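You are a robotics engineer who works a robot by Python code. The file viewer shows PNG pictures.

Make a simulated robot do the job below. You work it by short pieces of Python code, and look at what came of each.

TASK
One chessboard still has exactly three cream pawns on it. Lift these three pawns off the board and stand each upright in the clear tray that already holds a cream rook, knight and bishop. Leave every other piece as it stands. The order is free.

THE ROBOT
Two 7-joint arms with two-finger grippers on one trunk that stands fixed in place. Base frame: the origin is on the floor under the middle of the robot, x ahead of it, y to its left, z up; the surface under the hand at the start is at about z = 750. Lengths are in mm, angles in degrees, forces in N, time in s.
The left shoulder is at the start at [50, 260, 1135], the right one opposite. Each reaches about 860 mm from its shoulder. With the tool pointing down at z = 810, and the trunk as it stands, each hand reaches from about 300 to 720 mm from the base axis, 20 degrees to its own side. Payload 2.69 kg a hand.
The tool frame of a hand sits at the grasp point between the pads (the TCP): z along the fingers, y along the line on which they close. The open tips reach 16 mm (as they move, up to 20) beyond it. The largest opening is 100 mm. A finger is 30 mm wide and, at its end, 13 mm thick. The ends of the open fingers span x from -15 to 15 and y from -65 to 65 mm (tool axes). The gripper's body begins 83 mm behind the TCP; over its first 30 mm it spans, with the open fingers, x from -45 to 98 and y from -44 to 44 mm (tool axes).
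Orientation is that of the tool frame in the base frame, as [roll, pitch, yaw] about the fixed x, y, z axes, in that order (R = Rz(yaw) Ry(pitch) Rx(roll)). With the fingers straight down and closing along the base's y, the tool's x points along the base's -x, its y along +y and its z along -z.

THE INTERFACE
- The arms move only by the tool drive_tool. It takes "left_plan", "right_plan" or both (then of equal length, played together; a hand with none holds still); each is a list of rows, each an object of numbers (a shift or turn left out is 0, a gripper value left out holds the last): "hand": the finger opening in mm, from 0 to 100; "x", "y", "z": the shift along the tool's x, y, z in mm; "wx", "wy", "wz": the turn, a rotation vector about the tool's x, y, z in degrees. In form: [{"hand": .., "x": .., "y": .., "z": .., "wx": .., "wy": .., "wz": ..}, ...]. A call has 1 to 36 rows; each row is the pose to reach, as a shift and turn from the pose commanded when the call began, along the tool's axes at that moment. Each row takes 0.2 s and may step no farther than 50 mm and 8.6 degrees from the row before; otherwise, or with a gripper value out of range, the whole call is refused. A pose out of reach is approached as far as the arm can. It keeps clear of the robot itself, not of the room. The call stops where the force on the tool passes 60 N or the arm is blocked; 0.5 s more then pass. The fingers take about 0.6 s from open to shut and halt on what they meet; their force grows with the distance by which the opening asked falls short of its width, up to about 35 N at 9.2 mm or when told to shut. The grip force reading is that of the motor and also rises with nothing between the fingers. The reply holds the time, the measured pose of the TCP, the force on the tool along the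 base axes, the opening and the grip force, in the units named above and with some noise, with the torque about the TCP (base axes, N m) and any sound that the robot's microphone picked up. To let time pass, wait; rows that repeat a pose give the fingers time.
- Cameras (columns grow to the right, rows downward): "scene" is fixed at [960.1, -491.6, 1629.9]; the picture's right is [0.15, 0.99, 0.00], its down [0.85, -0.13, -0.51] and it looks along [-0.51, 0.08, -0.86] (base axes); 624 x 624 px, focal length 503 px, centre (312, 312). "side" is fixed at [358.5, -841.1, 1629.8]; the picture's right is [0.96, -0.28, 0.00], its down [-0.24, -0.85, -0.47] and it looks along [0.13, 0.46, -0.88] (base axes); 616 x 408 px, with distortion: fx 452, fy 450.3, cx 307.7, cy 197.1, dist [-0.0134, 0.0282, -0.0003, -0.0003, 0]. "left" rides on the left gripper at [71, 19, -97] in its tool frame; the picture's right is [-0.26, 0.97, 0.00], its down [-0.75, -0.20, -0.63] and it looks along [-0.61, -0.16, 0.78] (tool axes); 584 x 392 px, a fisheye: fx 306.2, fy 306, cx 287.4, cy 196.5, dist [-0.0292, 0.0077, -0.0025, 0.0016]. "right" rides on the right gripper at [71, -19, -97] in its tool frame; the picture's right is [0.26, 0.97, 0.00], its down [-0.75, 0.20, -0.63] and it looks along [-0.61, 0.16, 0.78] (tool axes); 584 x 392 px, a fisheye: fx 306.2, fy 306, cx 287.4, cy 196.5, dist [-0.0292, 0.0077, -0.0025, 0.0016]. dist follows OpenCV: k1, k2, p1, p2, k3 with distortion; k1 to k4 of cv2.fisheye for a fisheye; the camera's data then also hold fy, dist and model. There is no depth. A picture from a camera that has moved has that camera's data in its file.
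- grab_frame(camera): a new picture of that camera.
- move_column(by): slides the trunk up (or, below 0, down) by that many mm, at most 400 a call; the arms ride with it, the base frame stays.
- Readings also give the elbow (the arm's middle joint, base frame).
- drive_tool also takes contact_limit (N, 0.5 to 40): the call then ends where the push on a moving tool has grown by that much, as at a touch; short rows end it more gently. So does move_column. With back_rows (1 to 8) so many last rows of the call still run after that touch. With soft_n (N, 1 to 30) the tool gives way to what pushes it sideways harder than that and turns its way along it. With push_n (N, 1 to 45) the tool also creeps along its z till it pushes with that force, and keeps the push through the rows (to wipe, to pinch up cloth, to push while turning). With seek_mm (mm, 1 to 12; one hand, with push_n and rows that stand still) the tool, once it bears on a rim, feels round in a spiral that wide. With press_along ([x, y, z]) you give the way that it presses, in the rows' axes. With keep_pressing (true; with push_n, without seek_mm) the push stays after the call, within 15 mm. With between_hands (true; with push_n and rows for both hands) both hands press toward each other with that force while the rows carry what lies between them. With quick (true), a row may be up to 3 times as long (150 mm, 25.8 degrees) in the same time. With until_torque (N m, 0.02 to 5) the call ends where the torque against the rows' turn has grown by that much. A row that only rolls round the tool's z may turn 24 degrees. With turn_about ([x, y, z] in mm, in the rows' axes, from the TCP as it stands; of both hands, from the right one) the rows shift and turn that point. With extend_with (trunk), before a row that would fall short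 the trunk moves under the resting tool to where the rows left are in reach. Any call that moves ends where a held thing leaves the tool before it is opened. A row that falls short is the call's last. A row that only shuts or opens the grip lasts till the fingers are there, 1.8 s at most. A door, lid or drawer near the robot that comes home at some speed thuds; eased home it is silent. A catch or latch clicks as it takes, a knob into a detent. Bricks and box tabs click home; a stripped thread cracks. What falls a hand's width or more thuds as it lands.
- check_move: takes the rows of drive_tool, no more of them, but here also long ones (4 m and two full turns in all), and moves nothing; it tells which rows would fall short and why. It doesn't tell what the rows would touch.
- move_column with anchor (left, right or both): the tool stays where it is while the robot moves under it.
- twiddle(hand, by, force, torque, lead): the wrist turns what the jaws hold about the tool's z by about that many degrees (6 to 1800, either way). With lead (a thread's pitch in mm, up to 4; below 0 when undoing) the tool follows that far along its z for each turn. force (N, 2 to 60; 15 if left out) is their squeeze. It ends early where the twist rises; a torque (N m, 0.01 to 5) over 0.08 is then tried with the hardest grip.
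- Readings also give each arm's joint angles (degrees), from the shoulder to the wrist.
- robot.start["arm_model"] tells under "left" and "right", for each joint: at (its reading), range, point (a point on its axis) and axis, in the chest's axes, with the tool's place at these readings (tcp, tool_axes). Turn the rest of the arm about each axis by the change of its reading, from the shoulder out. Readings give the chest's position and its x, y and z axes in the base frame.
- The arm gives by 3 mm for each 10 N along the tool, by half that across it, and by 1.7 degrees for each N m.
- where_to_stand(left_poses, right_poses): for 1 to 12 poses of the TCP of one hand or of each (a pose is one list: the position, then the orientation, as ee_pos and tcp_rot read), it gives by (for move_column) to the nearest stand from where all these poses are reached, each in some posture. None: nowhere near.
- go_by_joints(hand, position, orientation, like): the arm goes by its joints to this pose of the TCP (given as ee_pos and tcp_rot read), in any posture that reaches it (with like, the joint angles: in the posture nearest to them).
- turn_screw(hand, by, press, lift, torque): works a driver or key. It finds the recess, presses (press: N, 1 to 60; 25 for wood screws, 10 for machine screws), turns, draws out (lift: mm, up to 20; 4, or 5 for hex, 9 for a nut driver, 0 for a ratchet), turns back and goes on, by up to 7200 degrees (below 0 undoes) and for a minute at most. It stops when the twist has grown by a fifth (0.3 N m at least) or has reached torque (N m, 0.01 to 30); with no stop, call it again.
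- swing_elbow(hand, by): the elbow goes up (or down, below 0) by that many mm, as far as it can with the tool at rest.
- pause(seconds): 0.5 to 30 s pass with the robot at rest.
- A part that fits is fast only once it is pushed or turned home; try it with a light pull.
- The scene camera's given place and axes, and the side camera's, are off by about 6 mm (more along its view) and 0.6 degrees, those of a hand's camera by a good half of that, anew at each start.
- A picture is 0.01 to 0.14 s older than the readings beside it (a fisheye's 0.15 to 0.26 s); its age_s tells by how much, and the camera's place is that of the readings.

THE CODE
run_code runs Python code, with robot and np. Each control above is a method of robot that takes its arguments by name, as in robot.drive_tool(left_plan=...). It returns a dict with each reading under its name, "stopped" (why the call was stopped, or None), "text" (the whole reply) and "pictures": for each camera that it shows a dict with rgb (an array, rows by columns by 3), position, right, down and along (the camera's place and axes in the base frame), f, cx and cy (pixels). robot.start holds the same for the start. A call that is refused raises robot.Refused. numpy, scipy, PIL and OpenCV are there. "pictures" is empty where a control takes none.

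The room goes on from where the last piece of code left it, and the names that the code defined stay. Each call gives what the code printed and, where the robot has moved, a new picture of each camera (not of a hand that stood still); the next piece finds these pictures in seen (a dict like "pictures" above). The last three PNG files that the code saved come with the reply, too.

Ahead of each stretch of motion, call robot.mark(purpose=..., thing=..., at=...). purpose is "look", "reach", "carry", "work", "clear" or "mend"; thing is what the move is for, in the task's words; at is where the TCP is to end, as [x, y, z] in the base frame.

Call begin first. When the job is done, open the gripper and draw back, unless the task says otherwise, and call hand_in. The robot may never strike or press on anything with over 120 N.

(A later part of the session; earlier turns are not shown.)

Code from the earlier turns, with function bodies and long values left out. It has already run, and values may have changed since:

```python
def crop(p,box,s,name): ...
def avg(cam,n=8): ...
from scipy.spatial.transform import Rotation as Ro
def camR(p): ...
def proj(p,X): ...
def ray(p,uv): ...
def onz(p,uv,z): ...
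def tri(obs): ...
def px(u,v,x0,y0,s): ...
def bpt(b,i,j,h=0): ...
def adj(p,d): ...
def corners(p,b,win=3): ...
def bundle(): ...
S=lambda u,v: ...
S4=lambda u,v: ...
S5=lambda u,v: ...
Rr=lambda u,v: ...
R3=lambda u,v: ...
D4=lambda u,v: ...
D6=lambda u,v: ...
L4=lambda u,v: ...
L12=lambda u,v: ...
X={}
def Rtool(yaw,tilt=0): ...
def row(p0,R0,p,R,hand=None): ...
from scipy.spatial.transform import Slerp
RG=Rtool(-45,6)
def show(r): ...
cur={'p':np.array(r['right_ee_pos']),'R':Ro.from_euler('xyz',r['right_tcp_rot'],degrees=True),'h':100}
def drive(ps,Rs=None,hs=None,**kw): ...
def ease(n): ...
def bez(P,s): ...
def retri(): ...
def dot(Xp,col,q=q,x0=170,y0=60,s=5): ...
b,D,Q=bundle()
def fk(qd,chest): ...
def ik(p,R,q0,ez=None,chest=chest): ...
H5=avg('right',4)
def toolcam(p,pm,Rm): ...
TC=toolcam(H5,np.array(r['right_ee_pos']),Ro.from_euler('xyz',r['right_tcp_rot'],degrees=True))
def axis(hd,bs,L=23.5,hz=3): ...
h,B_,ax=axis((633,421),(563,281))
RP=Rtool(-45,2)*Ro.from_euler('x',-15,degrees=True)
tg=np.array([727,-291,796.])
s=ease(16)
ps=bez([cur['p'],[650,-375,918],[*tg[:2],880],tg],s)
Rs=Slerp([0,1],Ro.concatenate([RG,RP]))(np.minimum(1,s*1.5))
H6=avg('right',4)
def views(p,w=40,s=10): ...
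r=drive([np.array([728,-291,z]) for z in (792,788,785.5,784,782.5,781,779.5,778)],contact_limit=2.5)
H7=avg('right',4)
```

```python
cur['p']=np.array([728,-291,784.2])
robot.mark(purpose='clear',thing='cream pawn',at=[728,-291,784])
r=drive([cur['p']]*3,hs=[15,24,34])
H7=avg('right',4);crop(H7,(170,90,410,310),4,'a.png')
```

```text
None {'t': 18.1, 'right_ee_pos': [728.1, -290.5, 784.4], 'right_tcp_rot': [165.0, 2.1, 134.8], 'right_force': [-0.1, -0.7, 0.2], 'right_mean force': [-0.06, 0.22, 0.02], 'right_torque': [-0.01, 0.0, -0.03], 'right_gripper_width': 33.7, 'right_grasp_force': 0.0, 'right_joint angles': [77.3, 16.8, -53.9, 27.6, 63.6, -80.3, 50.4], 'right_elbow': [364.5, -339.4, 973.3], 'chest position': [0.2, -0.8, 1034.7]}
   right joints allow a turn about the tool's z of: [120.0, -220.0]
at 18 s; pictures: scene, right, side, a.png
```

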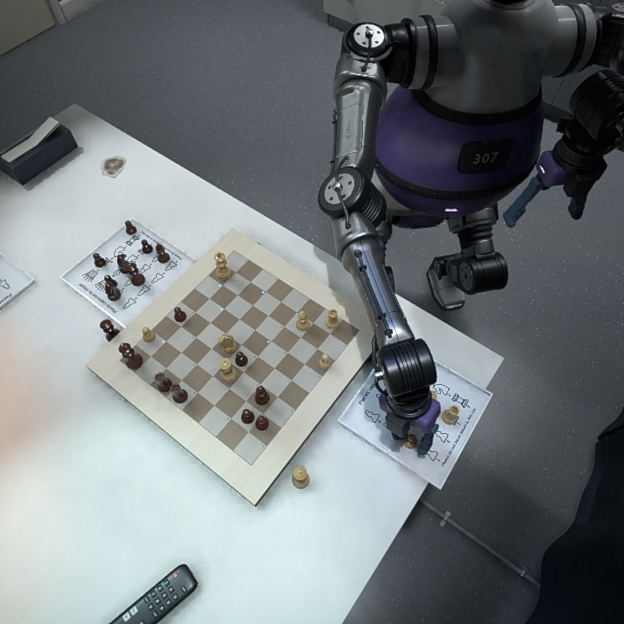

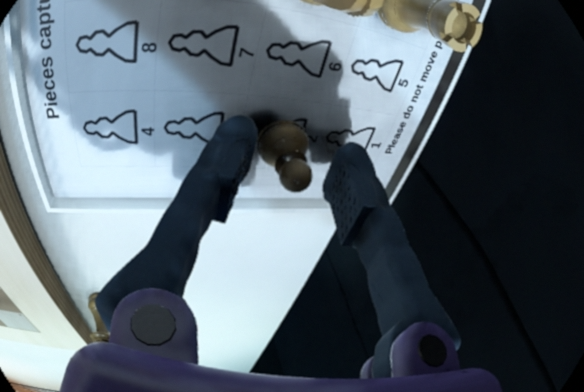

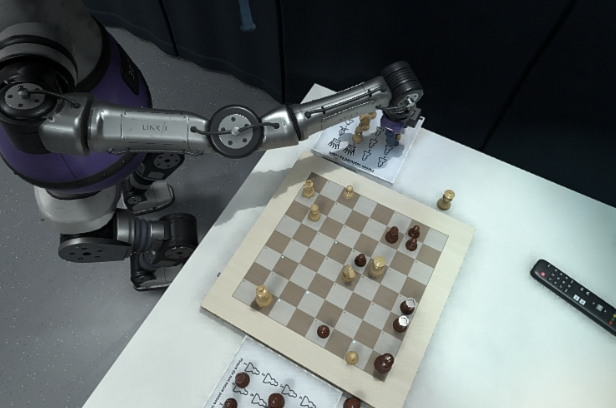

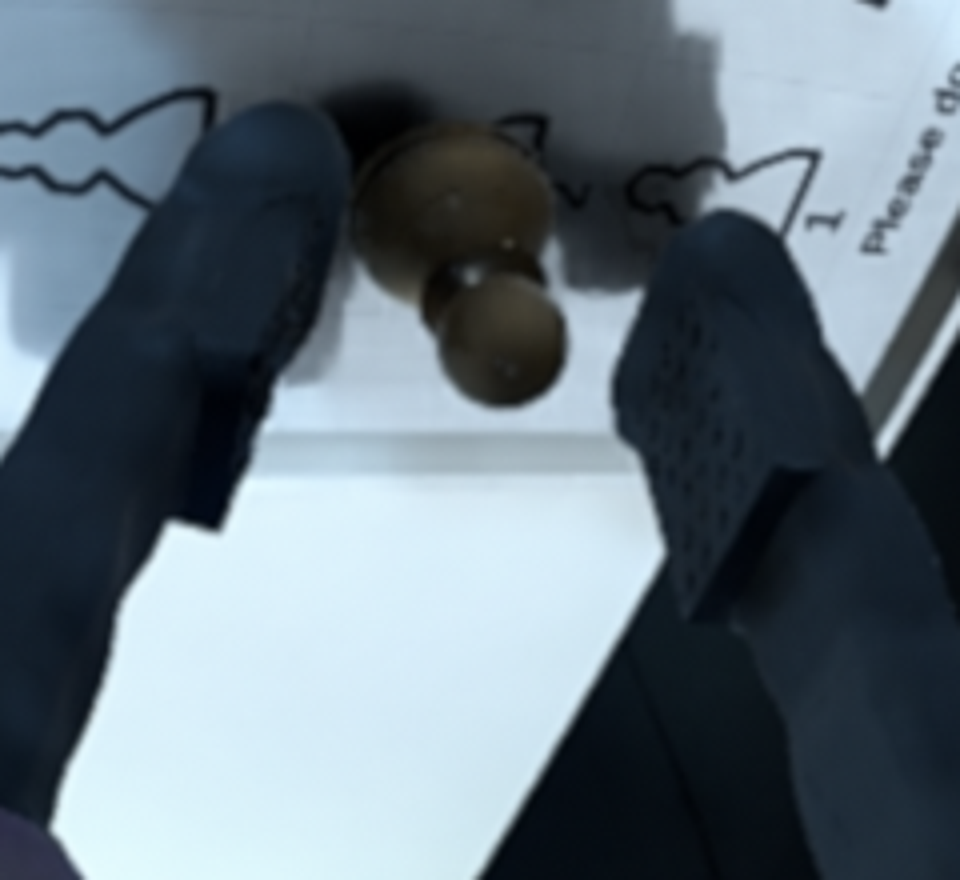

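```python
def arc(p0,p1,ztop,n,up=(0,0,0)):
    p0=np.array(p0,float);p1=np.array(p1,float)
    a=np.r_[p0[:2],ztop]+up;c=np.r_[p1[:2],ztop]
    fine=bez([p0,a,a,c,c,p1],np.linspace(0,1,600))
    L=np.r_[0,np.cumsum(np.linalg.norm(np.diff(fine,axis=0),axis=1))]
    t=np.linspace(0,1,401);v=np.minimum(1,np.minimum(t,1-t)/.3);v=np.sin(v*np.pi/2);c_=np.cumsum(v);c_/=c_[-1]
    s=np.interp(np.arange(1,n+1)/n,t,c_)
    return np.array([np.interp(s*L[-1],L,fine[:,k]) for k in range(3)]).T,s
ps,s=arc(cur['p'],[465.3,-740.3,850],900,18,up=(-12,-12,0))
print(ps.round(0).tolist(),np.linalg.norm(np.diff(ps,axis=0),axis=1).max())
Rs=Slerp([0,1],Ro.concatenate([cur['R'],RG]))(np.clip((s-.12)/.5,0,1))
robot.mark(purpose='reach',thing='cream pawn',at=[465,-740,809])
r=drive(ps,Rs)
H8=avg('right',6);crop(H8,(170,60,410,280),5,'a.png')
q=adj(H8,D['right']);print((proj(q,X['h7head'])[0]+.5-[170,60])*5)
```

```text
[[727.0, -292.0, 791.0], [725.0, -294.0, 808.0], [720.0, -301.0, 835.0], [707.0, -322.0, 861.0], [687.0, -355.0, 876.0], [666.0, -391.0, 884.0], [645.0, -427.0, 889.0], [624.0, -464.0, 892.0], [603.0, -501.0, 894.0], [582.0, -537.0, 895.0], [561.0, -574.0, 895.0], [539.0, -611.0, 895.0], [518.0, -648.0, 893.0], [498.0, -683.0, 890.0], [481.0, -714.0, 884.0], [468.0, -735.0, 872.0], [465.0, -740.0, 856.0], [465.0, -740.0, 850.0]] 42.45085375054418
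None {'t': 22.1, 'right_ee_pos': [465.6, -739.5, 851.0], 'right_tcp_rot': [-180.0, 5.8, 135.2], 'right_force': [0.5, 0.9, 0.6], 'right_torque': [-0.01, -0.01, 0.0], 'right_gripper_width': 33.7, 'right_grasp_force': 0.1, 'right_joint angles': [70.9, 69.0, -50.1, 45.6, 67.8, -94.9, 16.9], 'right_elbow': [178.5, -563.9, 999.9], 'chest position': [0.8, -0.1, 1032.7]}
   right joints allow a turn about the tool's z of: [150.0, -190.0]
[624.91653925 298.20795065]
at 22 s; pictures: scene, right, side, a.png
```

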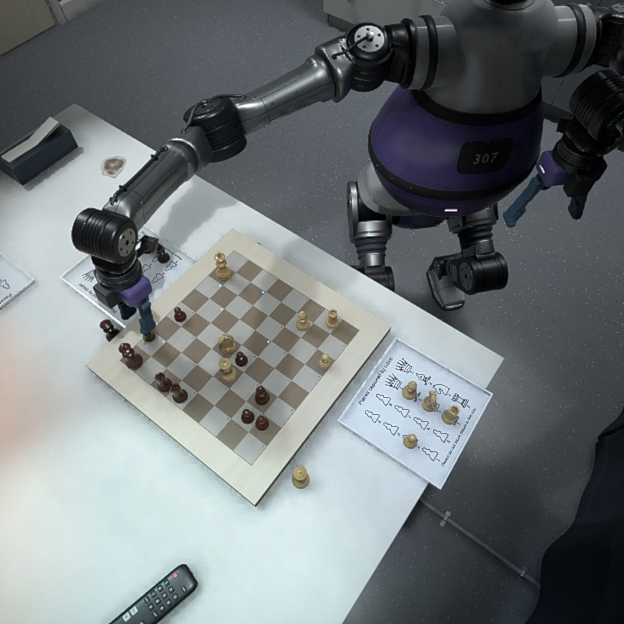

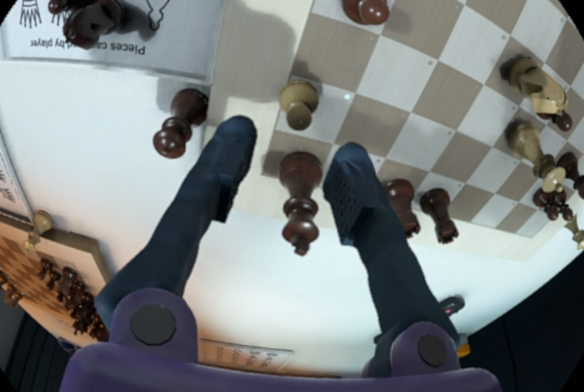

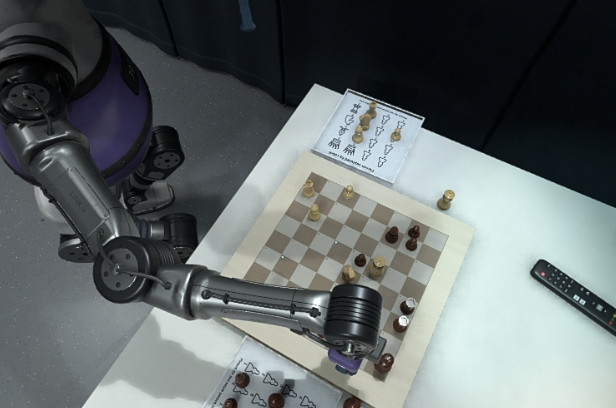

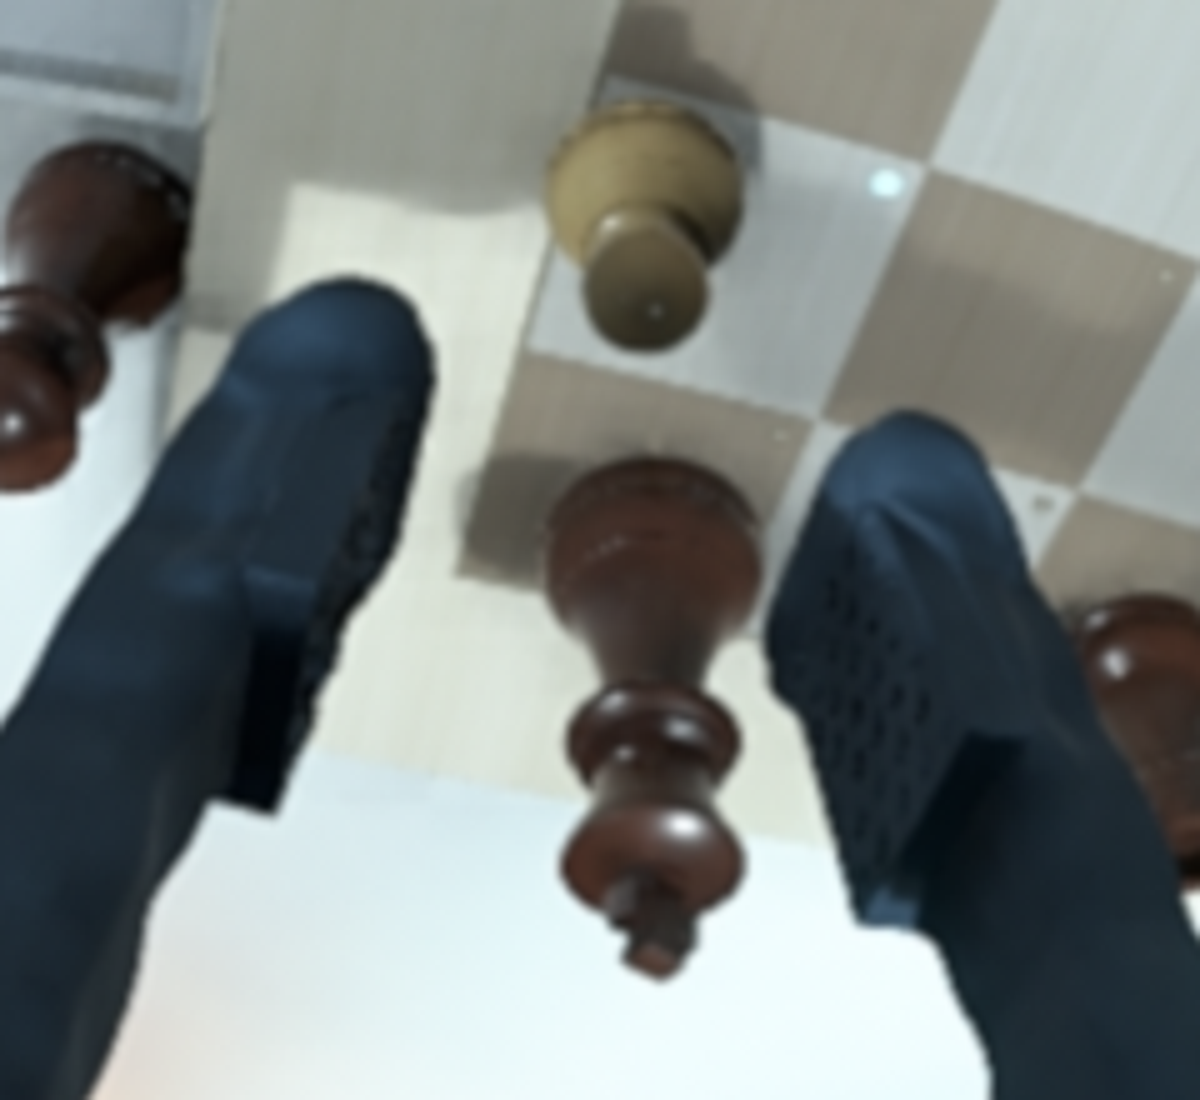

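```python
hd=onz(q,px(646,290,170,60,5),799);print(hd)
off=cur['p']-np.array(r['right_ee_pos'])
tg=np.r_[hd[:2]+off[:2],808.5];print(tg)
robot.mark(purpose='reach',thing='cream pawn',at=tg.tolist())
r=drive(bez([cur['p'],[*tg[:2],830],tg],ease(5)))
H9=avg('right',4);crop(H9,(170,90,410,310),5,'a.png')
```

```text
[ 465.70315141 -738.50152413  799.        ]
[ 465.40315141 -739.30152413  808.5       ]
None {'t': 23.5, 'right_ee_pos': [466.0, -740.0, 807.8], 'right_tcp_rot': [-180.0, 5.8, 135.2], 'right_force': [0.8, 0.6, -0.5], 'right_torque': [0.01, 0.01, -0.01], 'right_gripper_width': 33.7, 'right_grasp_force': 0.1, 'right_joint angles': [64.4, 69.1, -49.6, 46.2, 70.4, -89.8, 17.8], 'right_elbow': [176.6, -562.3, 986.0], 'chest position': [0.9, -0.2, 1032.7]}
   right joints allow a turn about the tool's z of: [150.0, -190.0]
at 24 s; pictures: scene, right, side, a.png
```

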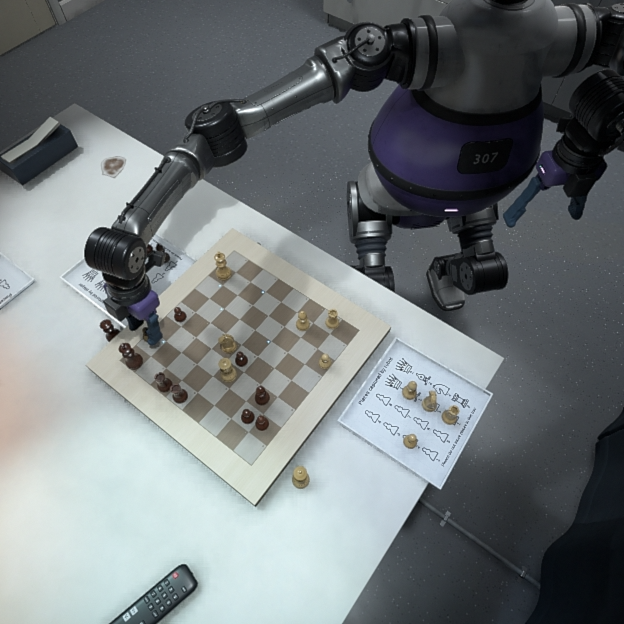

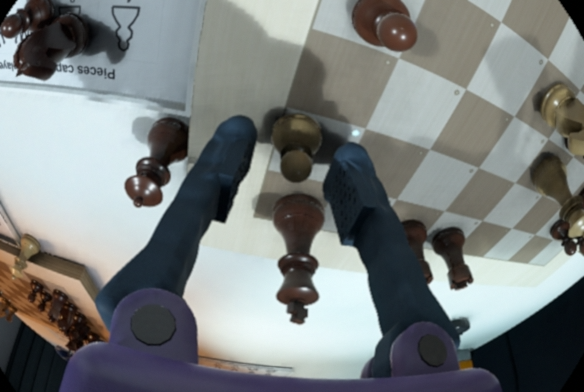

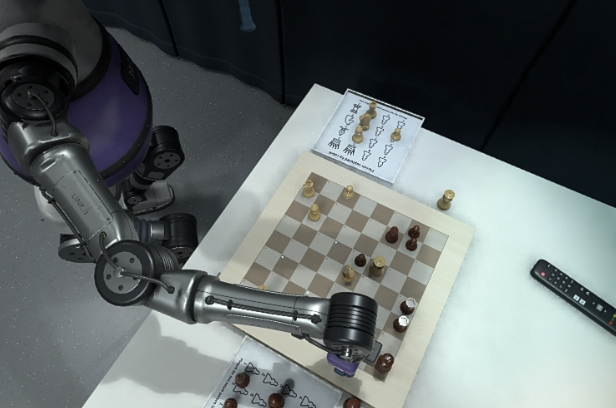

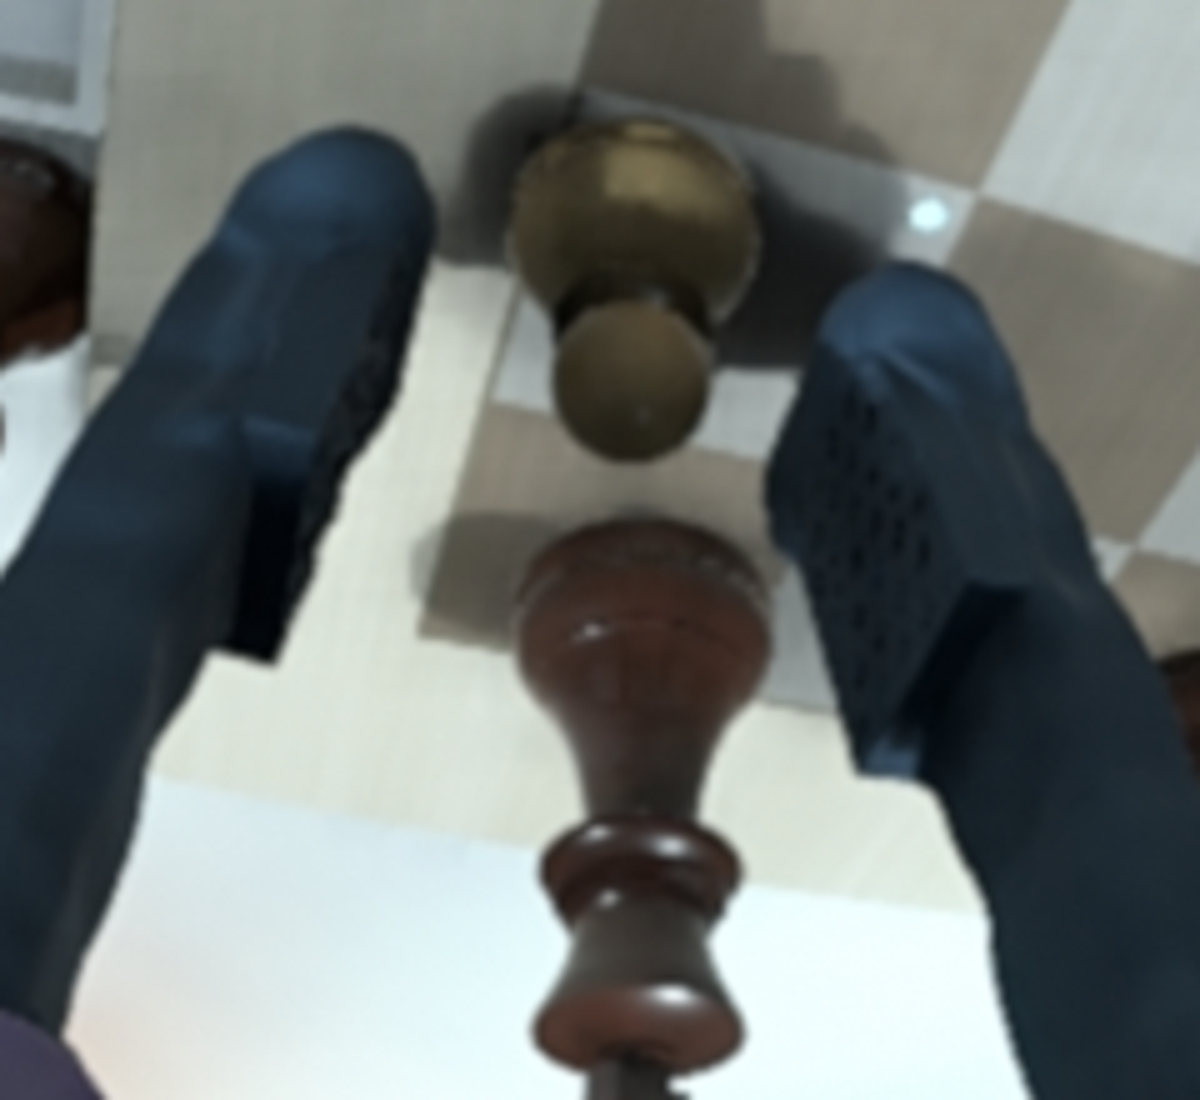

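```python
r=drive([cur['p']]*3,hs=[24,16,7])
H=avg('right',4);crop(H,(170,90,410,310),5,'a.png')
```

```text
None {'t': 25.2, 'right_ee_pos': [465.5, -740.1, 808.0], 'right_tcp_rot': [-180.0, 5.8, 135.2], 'right_force': [0.0, 0.9, -0.2], 'right_mean force': [-0.08, -0.13, -0.14], 'right_torque': [0.0, 0.01, 0.02], 'right_gripper_width': 12.6, 'right_grasp_force': 15.4, 'right_joint angles': [64.5, 69.1, -49.6, 46.2, 70.4, -89.8, 17.8], 'right_elbow': [173.6, -564.5, 989.2], 'chest position': [0.8, -0.1, 1032.7]}
   right joints allow a turn about the tool's z of: [150.0, -190.0]
at 25 s; pictures: scene, right, side, a.png
```

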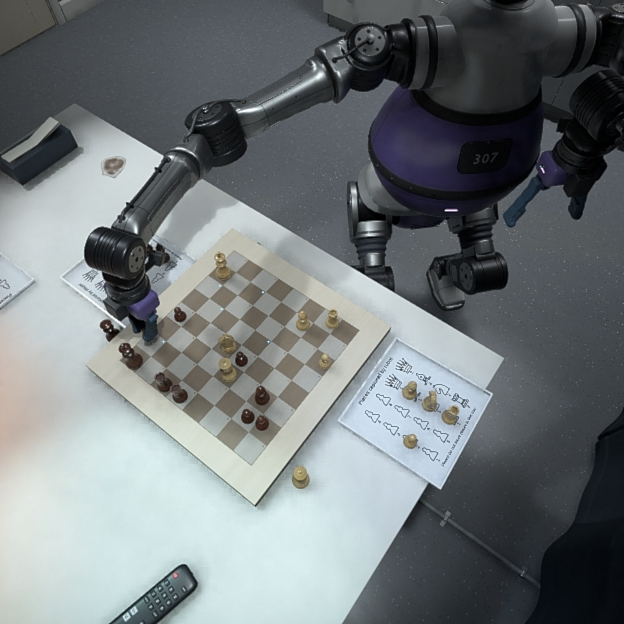

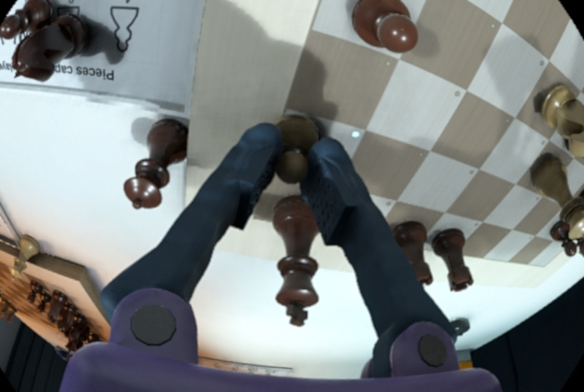

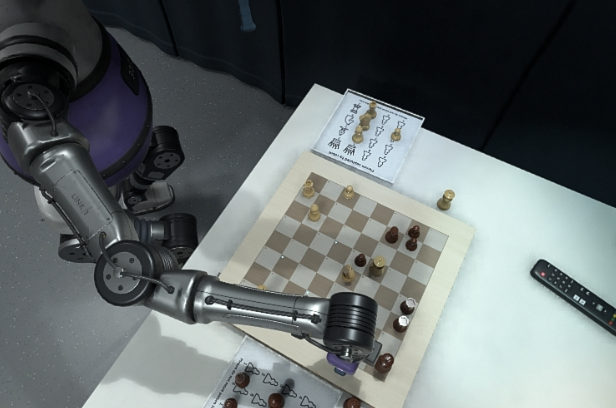

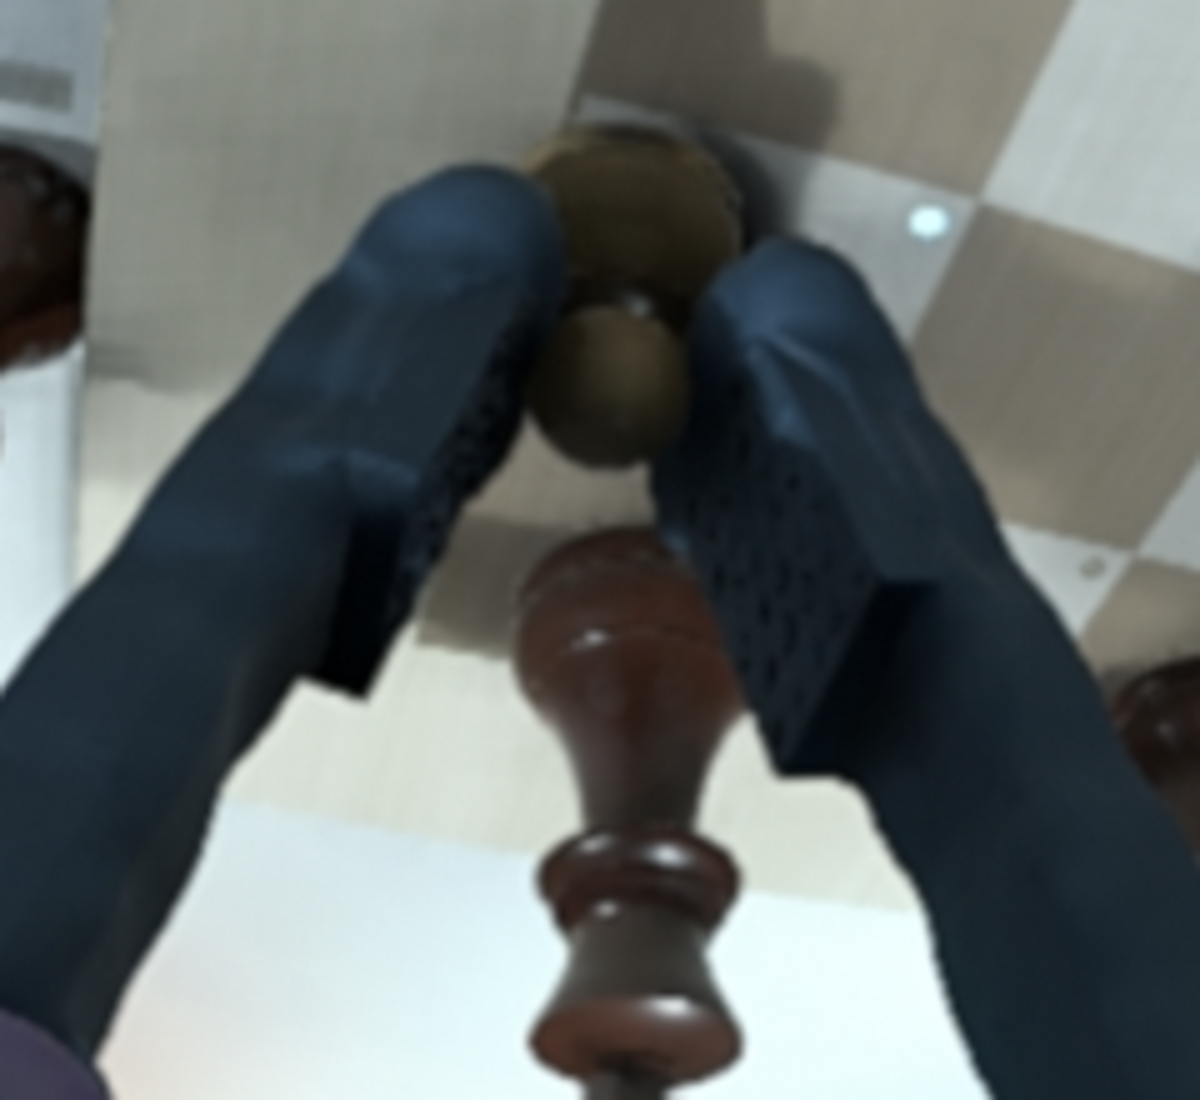

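```python
tg=np.array([675.5,-345.5,801.])
ps,s=arc(cur['p'],tg,918,21)
print(ps.round(0).tolist())
robot.mark(purpose='carry',thing='cream pawn',at=[675.5,-345.5,788])
r=drive(ps)
H=avg('right',4);crop(H,(170,90,410,310),5,'a.png');views(tg)
```

```text
[[465.0, -739.0, 813.0], [465.0, -739.0, 826.0], [466.0, -737.0, 846.0], [471.0, -728.0, 871.0], [483.0, -706.0, 889.0], [499.0, -677.0, 899.0], [515.0, -647.0, 905.0], [531.0, -616.0, 908.0], [548.0, -585.0, 910.0], [564.0, -555.0, 911.0], [580.0, -524.0, 911.0], [597.0, -493.0, 909.0], [613.0, -463.0, 907.0], [629.0, -432.0, 903.0], [645.0, -402.0, 896.0], [660.0, -374.0, 884.0], [671.0, -354.0, 863.0], [675.0, -347.0, 838.0], [675.0, -346.0, 818.0], [675.0, -346.0, 805.0], [676.0, -346.0, 801.0]]
None {'t': 29.7, 'right_ee_pos': [676.1, -345.0, 800.6], 'right_tcp_rot': [-179.9, 5.8, 135.2], 'right_force': [0.3, 0.2, -0.3], 'right_torque': [0.05, -0.01, -0.02], 'right_gripper_width': 12.6, 'right_grasp_force': 15.7, 'right_joint angles': [75.5, 26.0, -58.0, 45.5, 57.5, -95.0, 58.1], 'right_elbow': [347.8, -387.4, 965.1], 'chest position': [-0.1, -0.1, 1034.4]}
   right joints allow a turn about the tool's z of: [120.0, -230.0]
at 30 s; pictures: scene, right, side, a.png, b.png, c.png
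```

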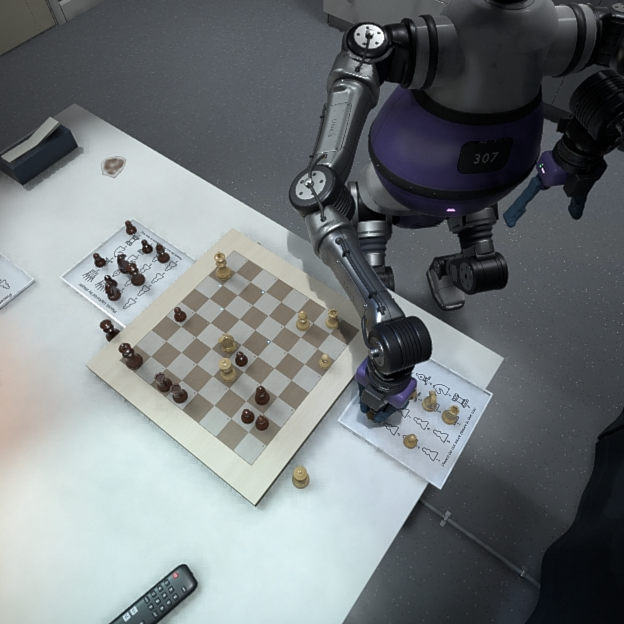

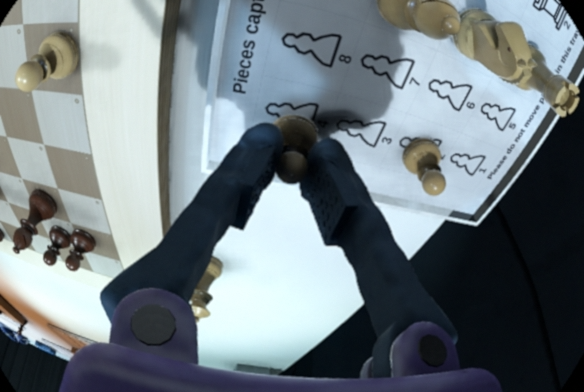

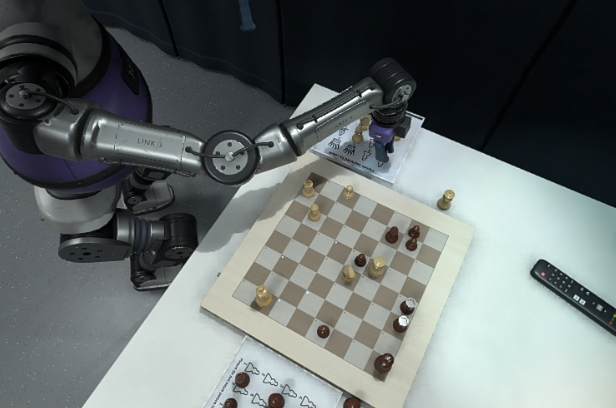

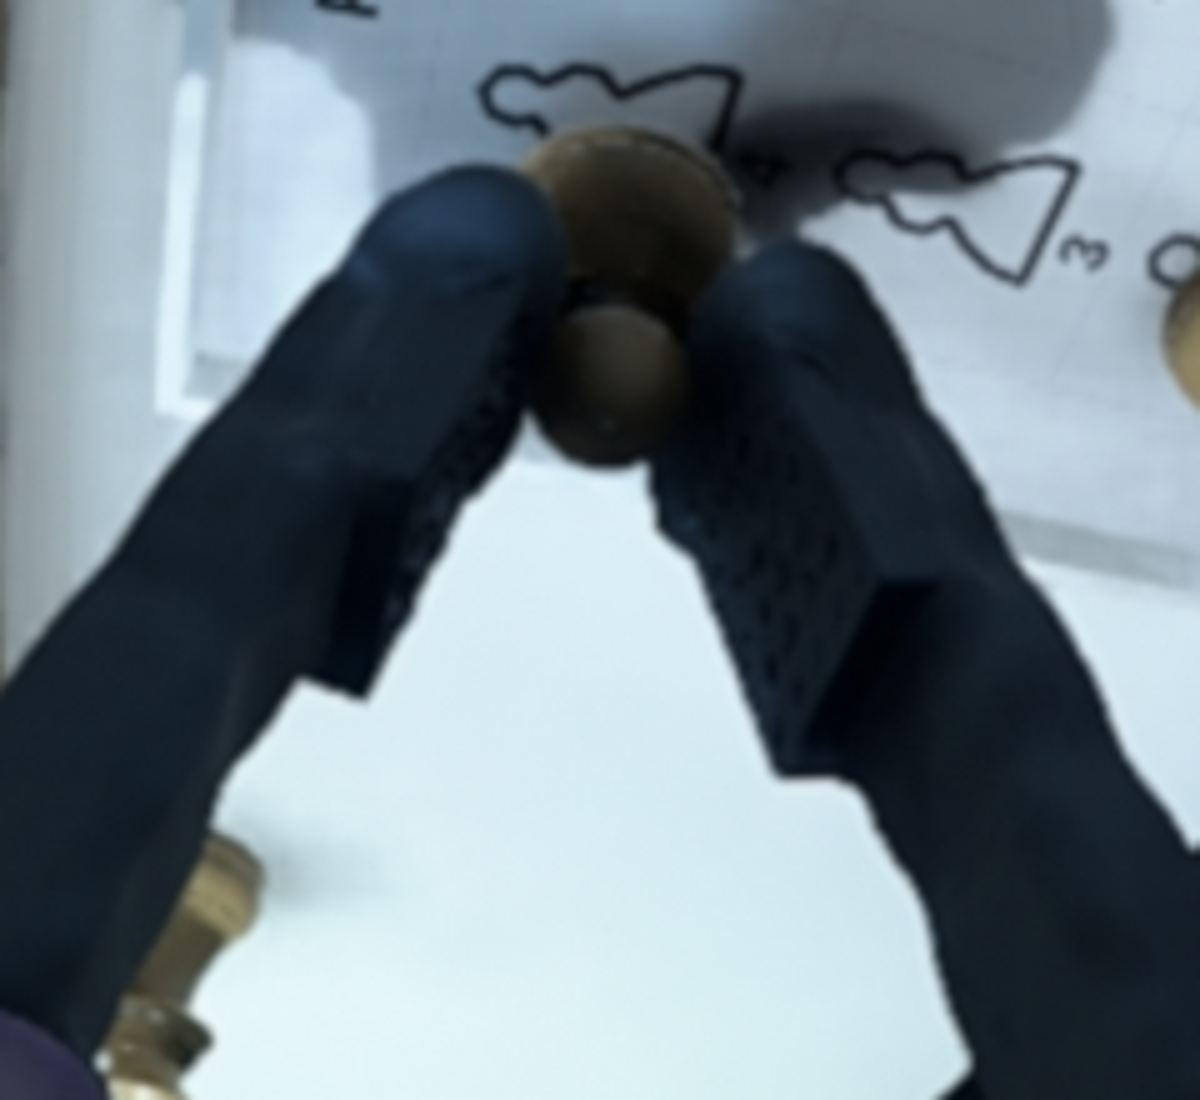

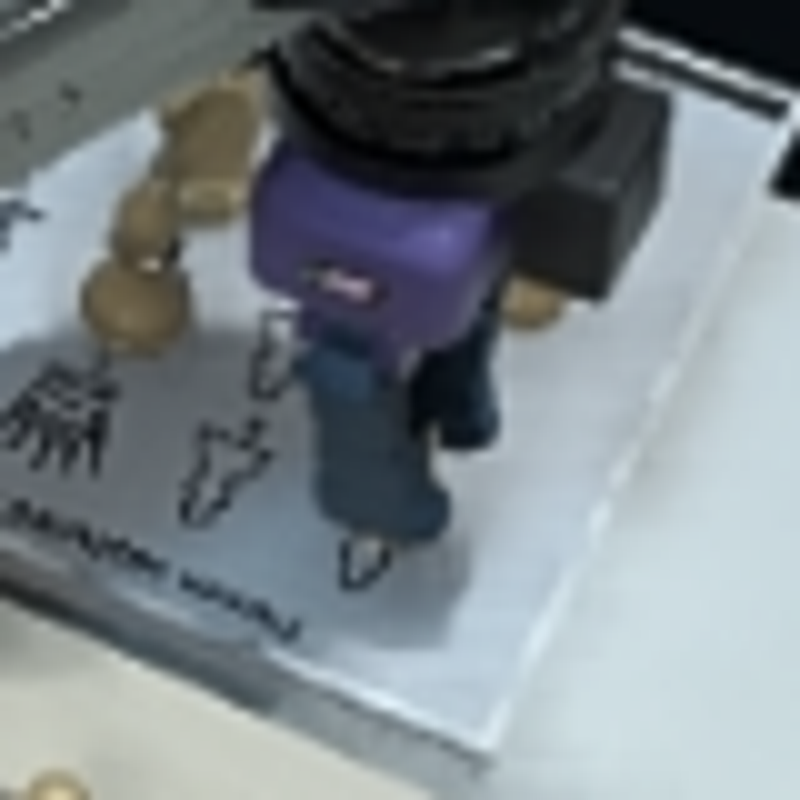

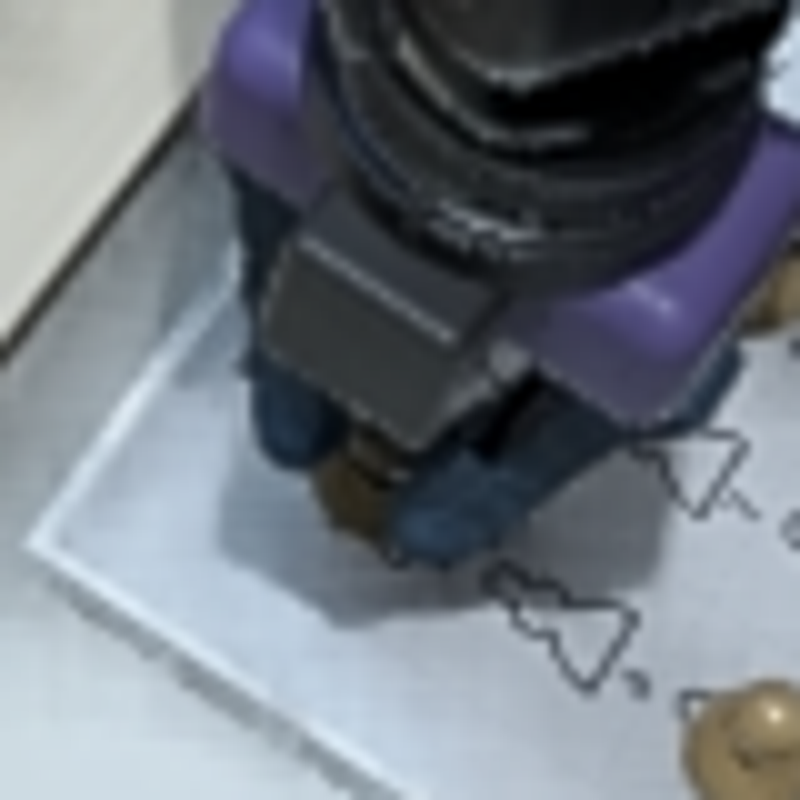

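```python
def setdown(xy):
    robot.mark(purpose='carry',thing='cream pawn',at=[*xy,788])
    r=drive([np.array([*xy,z]) for z in (797,793,790.5,789,787.5,786,784.5,783,781.5)],contact_limit=2.5)
    z=r['right_ee_pos'][2]
    if r['stopped'] and 783<z<791:
        cur['p']=np.array([*xy,z])
        robot.mark(purpose='clear',thing='cream pawn',at=[*xy,z])
        r=drive([cur['p']]*3,hs=[15,24,34])
    return r
r=setdown([675.5,-345.5])
H=avg('right',4);crop(H,(170,90,410,310),4,'a.png')
```

```text
stopped in row 6 (right hand): the force on the tool changed by as much as was asked; the commanded pose now lies on the row's line, as far along as the tool got {'t': 31.5, 'right_ee_pos': [675.7, -344.8, 788.8], 'right_tcp_rot': [-180.0, 5.8, 135.2], 'right_force': [-0.3, 0.1, 0.8], 'right_torque': [0.02, 0.0, 0.01], 'right_gripper_width': 12.6, 'right_grasp_force': 15.4, 'right_joint angles': [74.4, 25.8, -57.9, 45.2, 57.2, -93.9, 57.9], 'right_elbow': [346.2, -388.2, 962.1], 'chest position': [-0.3, -0.1, 1034.4]}
   right joints allow a turn about the tool's z of: [120.0, -230.0]
   stopped in row 6 (right hand): the force on the tool changed by as much as was asked; the commanded pose now lies on the row's line, as far along as the tool got
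None {'t': 32.7, 'right_ee_pos': [675.8, -344.9, 788.8], 'right_tcp_rot': [-180.0, 5.8, 135.2], 'right_force': [0.1, -0.1, 0.0], 'right_mean force': [-0.18, 0.15, -0.21], 'right_torque': [-0.01, 0.01, 0.0], 'right_gripper_width': 34.1, 'right_grasp_force': 0.1, 'right_joint angles': [74.4, 25.8, -57.9, 45.2, 57.2, -93.9, 57.9], 'right_elbow': [346.2, -388.2, 962.1], 'chest position': [-0.2, -0.1, 1034.4]}
   right joints allow a turn about the tool's z of: [120.0, -230.0]
at 33 s; pictures: scene, right, side, a.png
```

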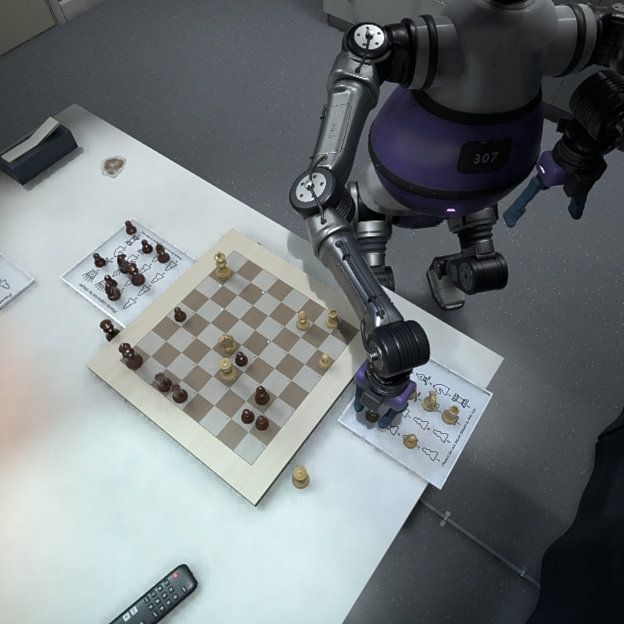

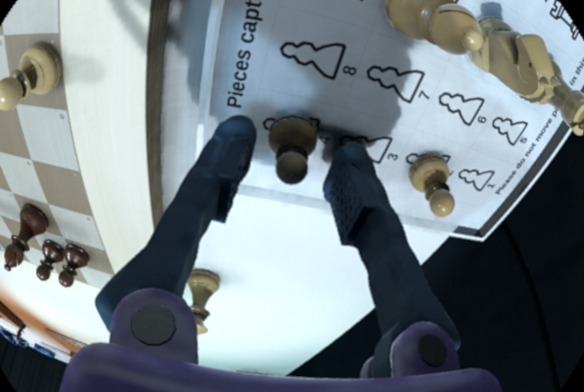

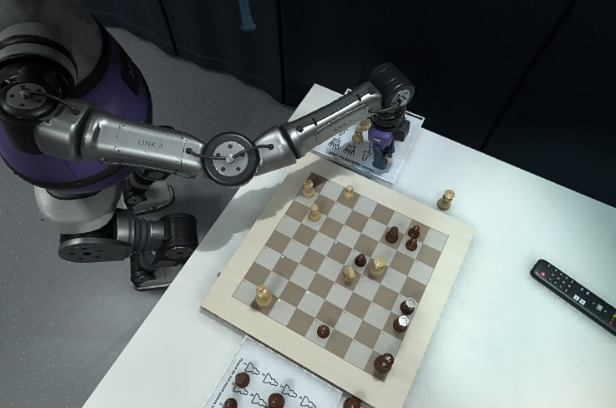

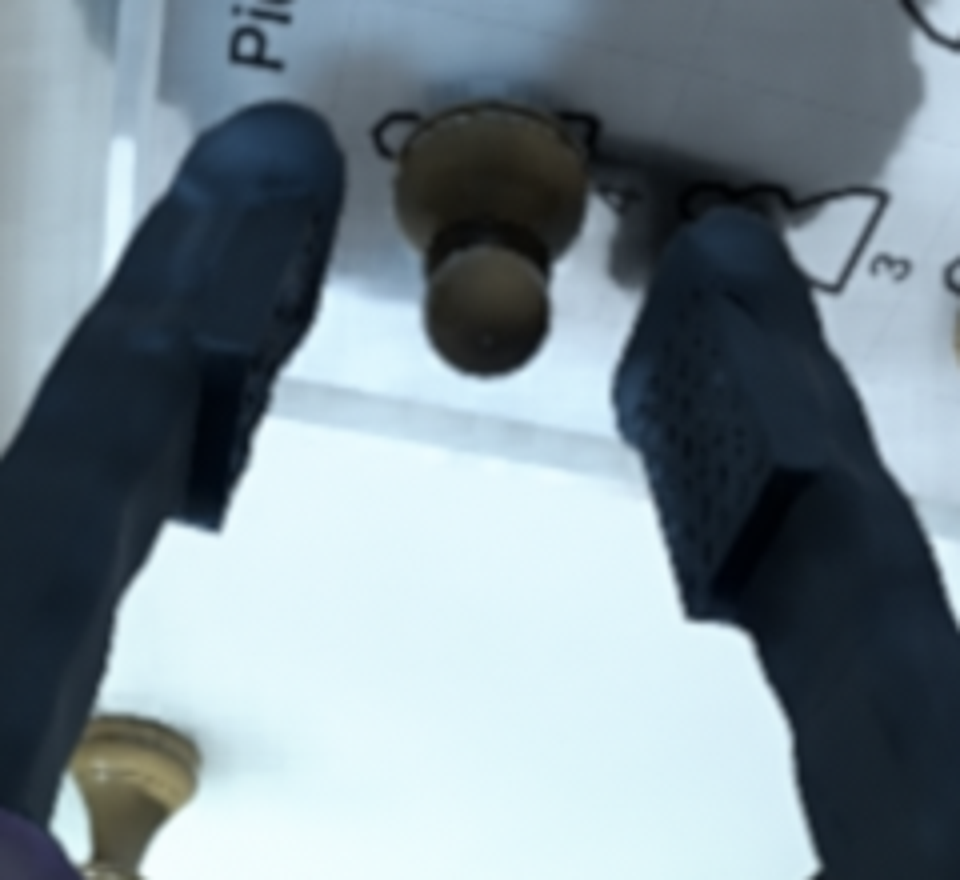

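```python
tg=np.array([569,-415.5,838.])
ps,s=arc(cur['p'],tg,858,10);print(ps.round(0).tolist())
robot.mark(purpose='reach',thing='cream pawn',at=[569,-415.5,808])
r=drive(ps)
H=avg('right',6);crop(H,(170,60,410,280),5,'a.png')
q=adj(H,D['right']);print((proj(q,X['a3head'])[0]+.5-[170,60])*5)
```

```text
[[675.0, -346.0, 795.0], [675.0, -346.0, 811.0], [671.0, -349.0, 833.0], [656.0, -358.0, 848.0], [637.0, -371.0, 853.0], [617.0, -384.0, 856.0], [598.0, -396.0, 856.0], [579.0, -409.0, 853.0], [569.0, -415.0, 844.0], [569.0, -416.0, 838.0]]
None {'t': 35.1, 'right_ee_pos': [568.7, -415.5, 838.1], 'right_tcp_rot': [-180.0, 5.8, 135.2], 'right_force': [-0.4, 1.0, -0.1], 'right_torque': [0.01, 0.01, -0.03], 'right_gripper_width': 34.1, 'right_grasp_force': 0.0, 'right_joint angles': [66.7, 49.7, -51.4, 80.2, 65.5, -104.5, 65.9], 'right_elbow': [260.4, -501.5, 955.8], 'chest position': [-0.3, 0.0, 1033.6]}
   right joints allow a turn about the tool's z of: [110.0, -240.0]
[622.80821037 356.95109905]
at 35 s; pictures: scene, right, side, a.png
```

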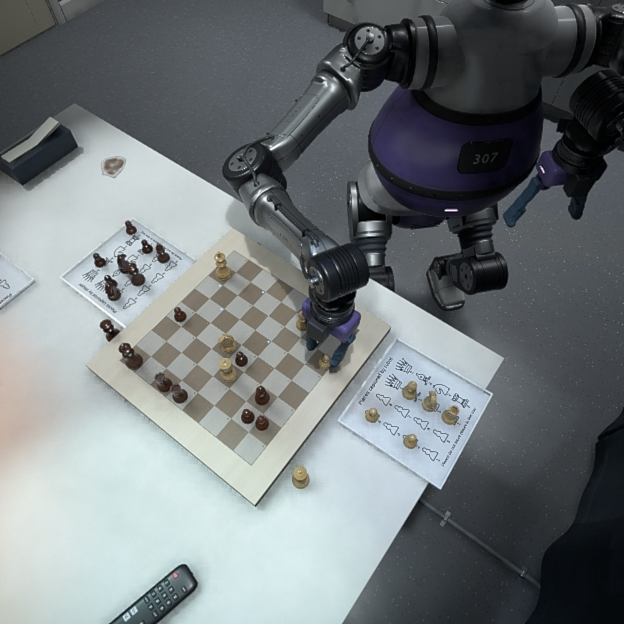

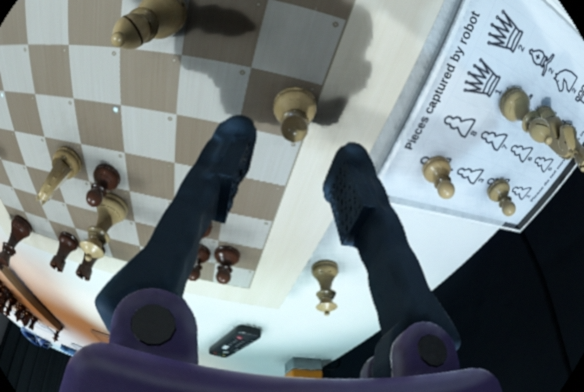

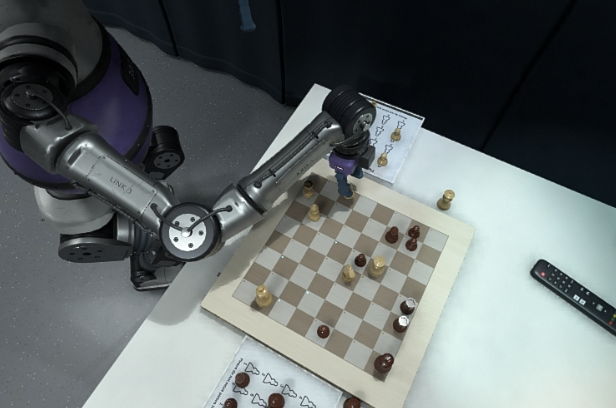

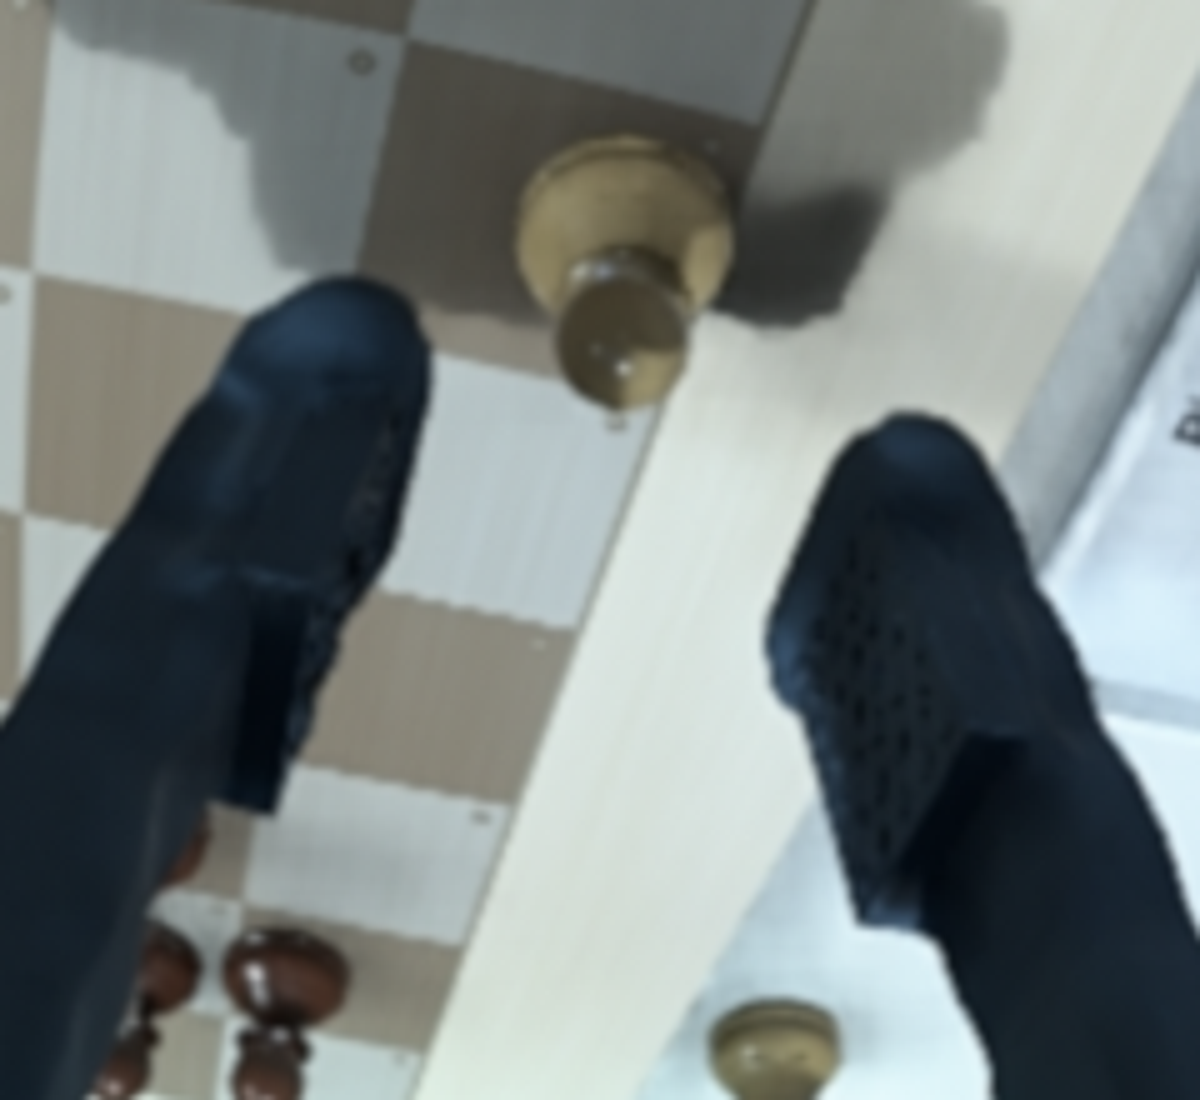

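```python
hd=onz(q,px(622,341,170,60,5),799);print(hd)
off=cur['p']-np.array(r['right_ee_pos'])
tg=np.r_[hd[:2]+off[:2]+[.5,.5],808.5];print(tg)
robot.mark(purpose='reach',thing='cream pawn',at=tg.tolist())
ps=list(bez([cur['p'],[*tg[:2],825],tg],ease(4)))+[tg]*3
r=drive(ps,hs=[34]*4+[26,16,7])
H=avg('right',4);crop(H,(170,90,410,310),5,'a.png')
```

```text
[ 566.86804943 -415.53712311  799.        ]
[ 567.66804943 -415.03712311  808.5       ]
None {'t': 37.5, 'right_ee_pos': [568.3, -415.0, 808.6], 'right_tcp_rot': [-179.9, 5.8, 135.2], 'right_force': [0.9, -0.5, 0.0], 'right_mean force': [0.08, 0.02, -0.11], 'right_torque': [0.01, 0.02, 0.04], 'right_gripper_width': 12.9, 'right_grasp_force': 17.2, 'right_joint angles': [63.5, 49.9, -51.7, 80.5, 64.5, -101.3, 66.1], 'right_elbow': [255.5, -500.1, 943.4], 'chest position': [-0.3, 0.1, 1033.6]}
   right joints allow a turn about the tool's z of: [110.0, -240.0]
at 38 s; pictures: scene, right, side, a.png
```

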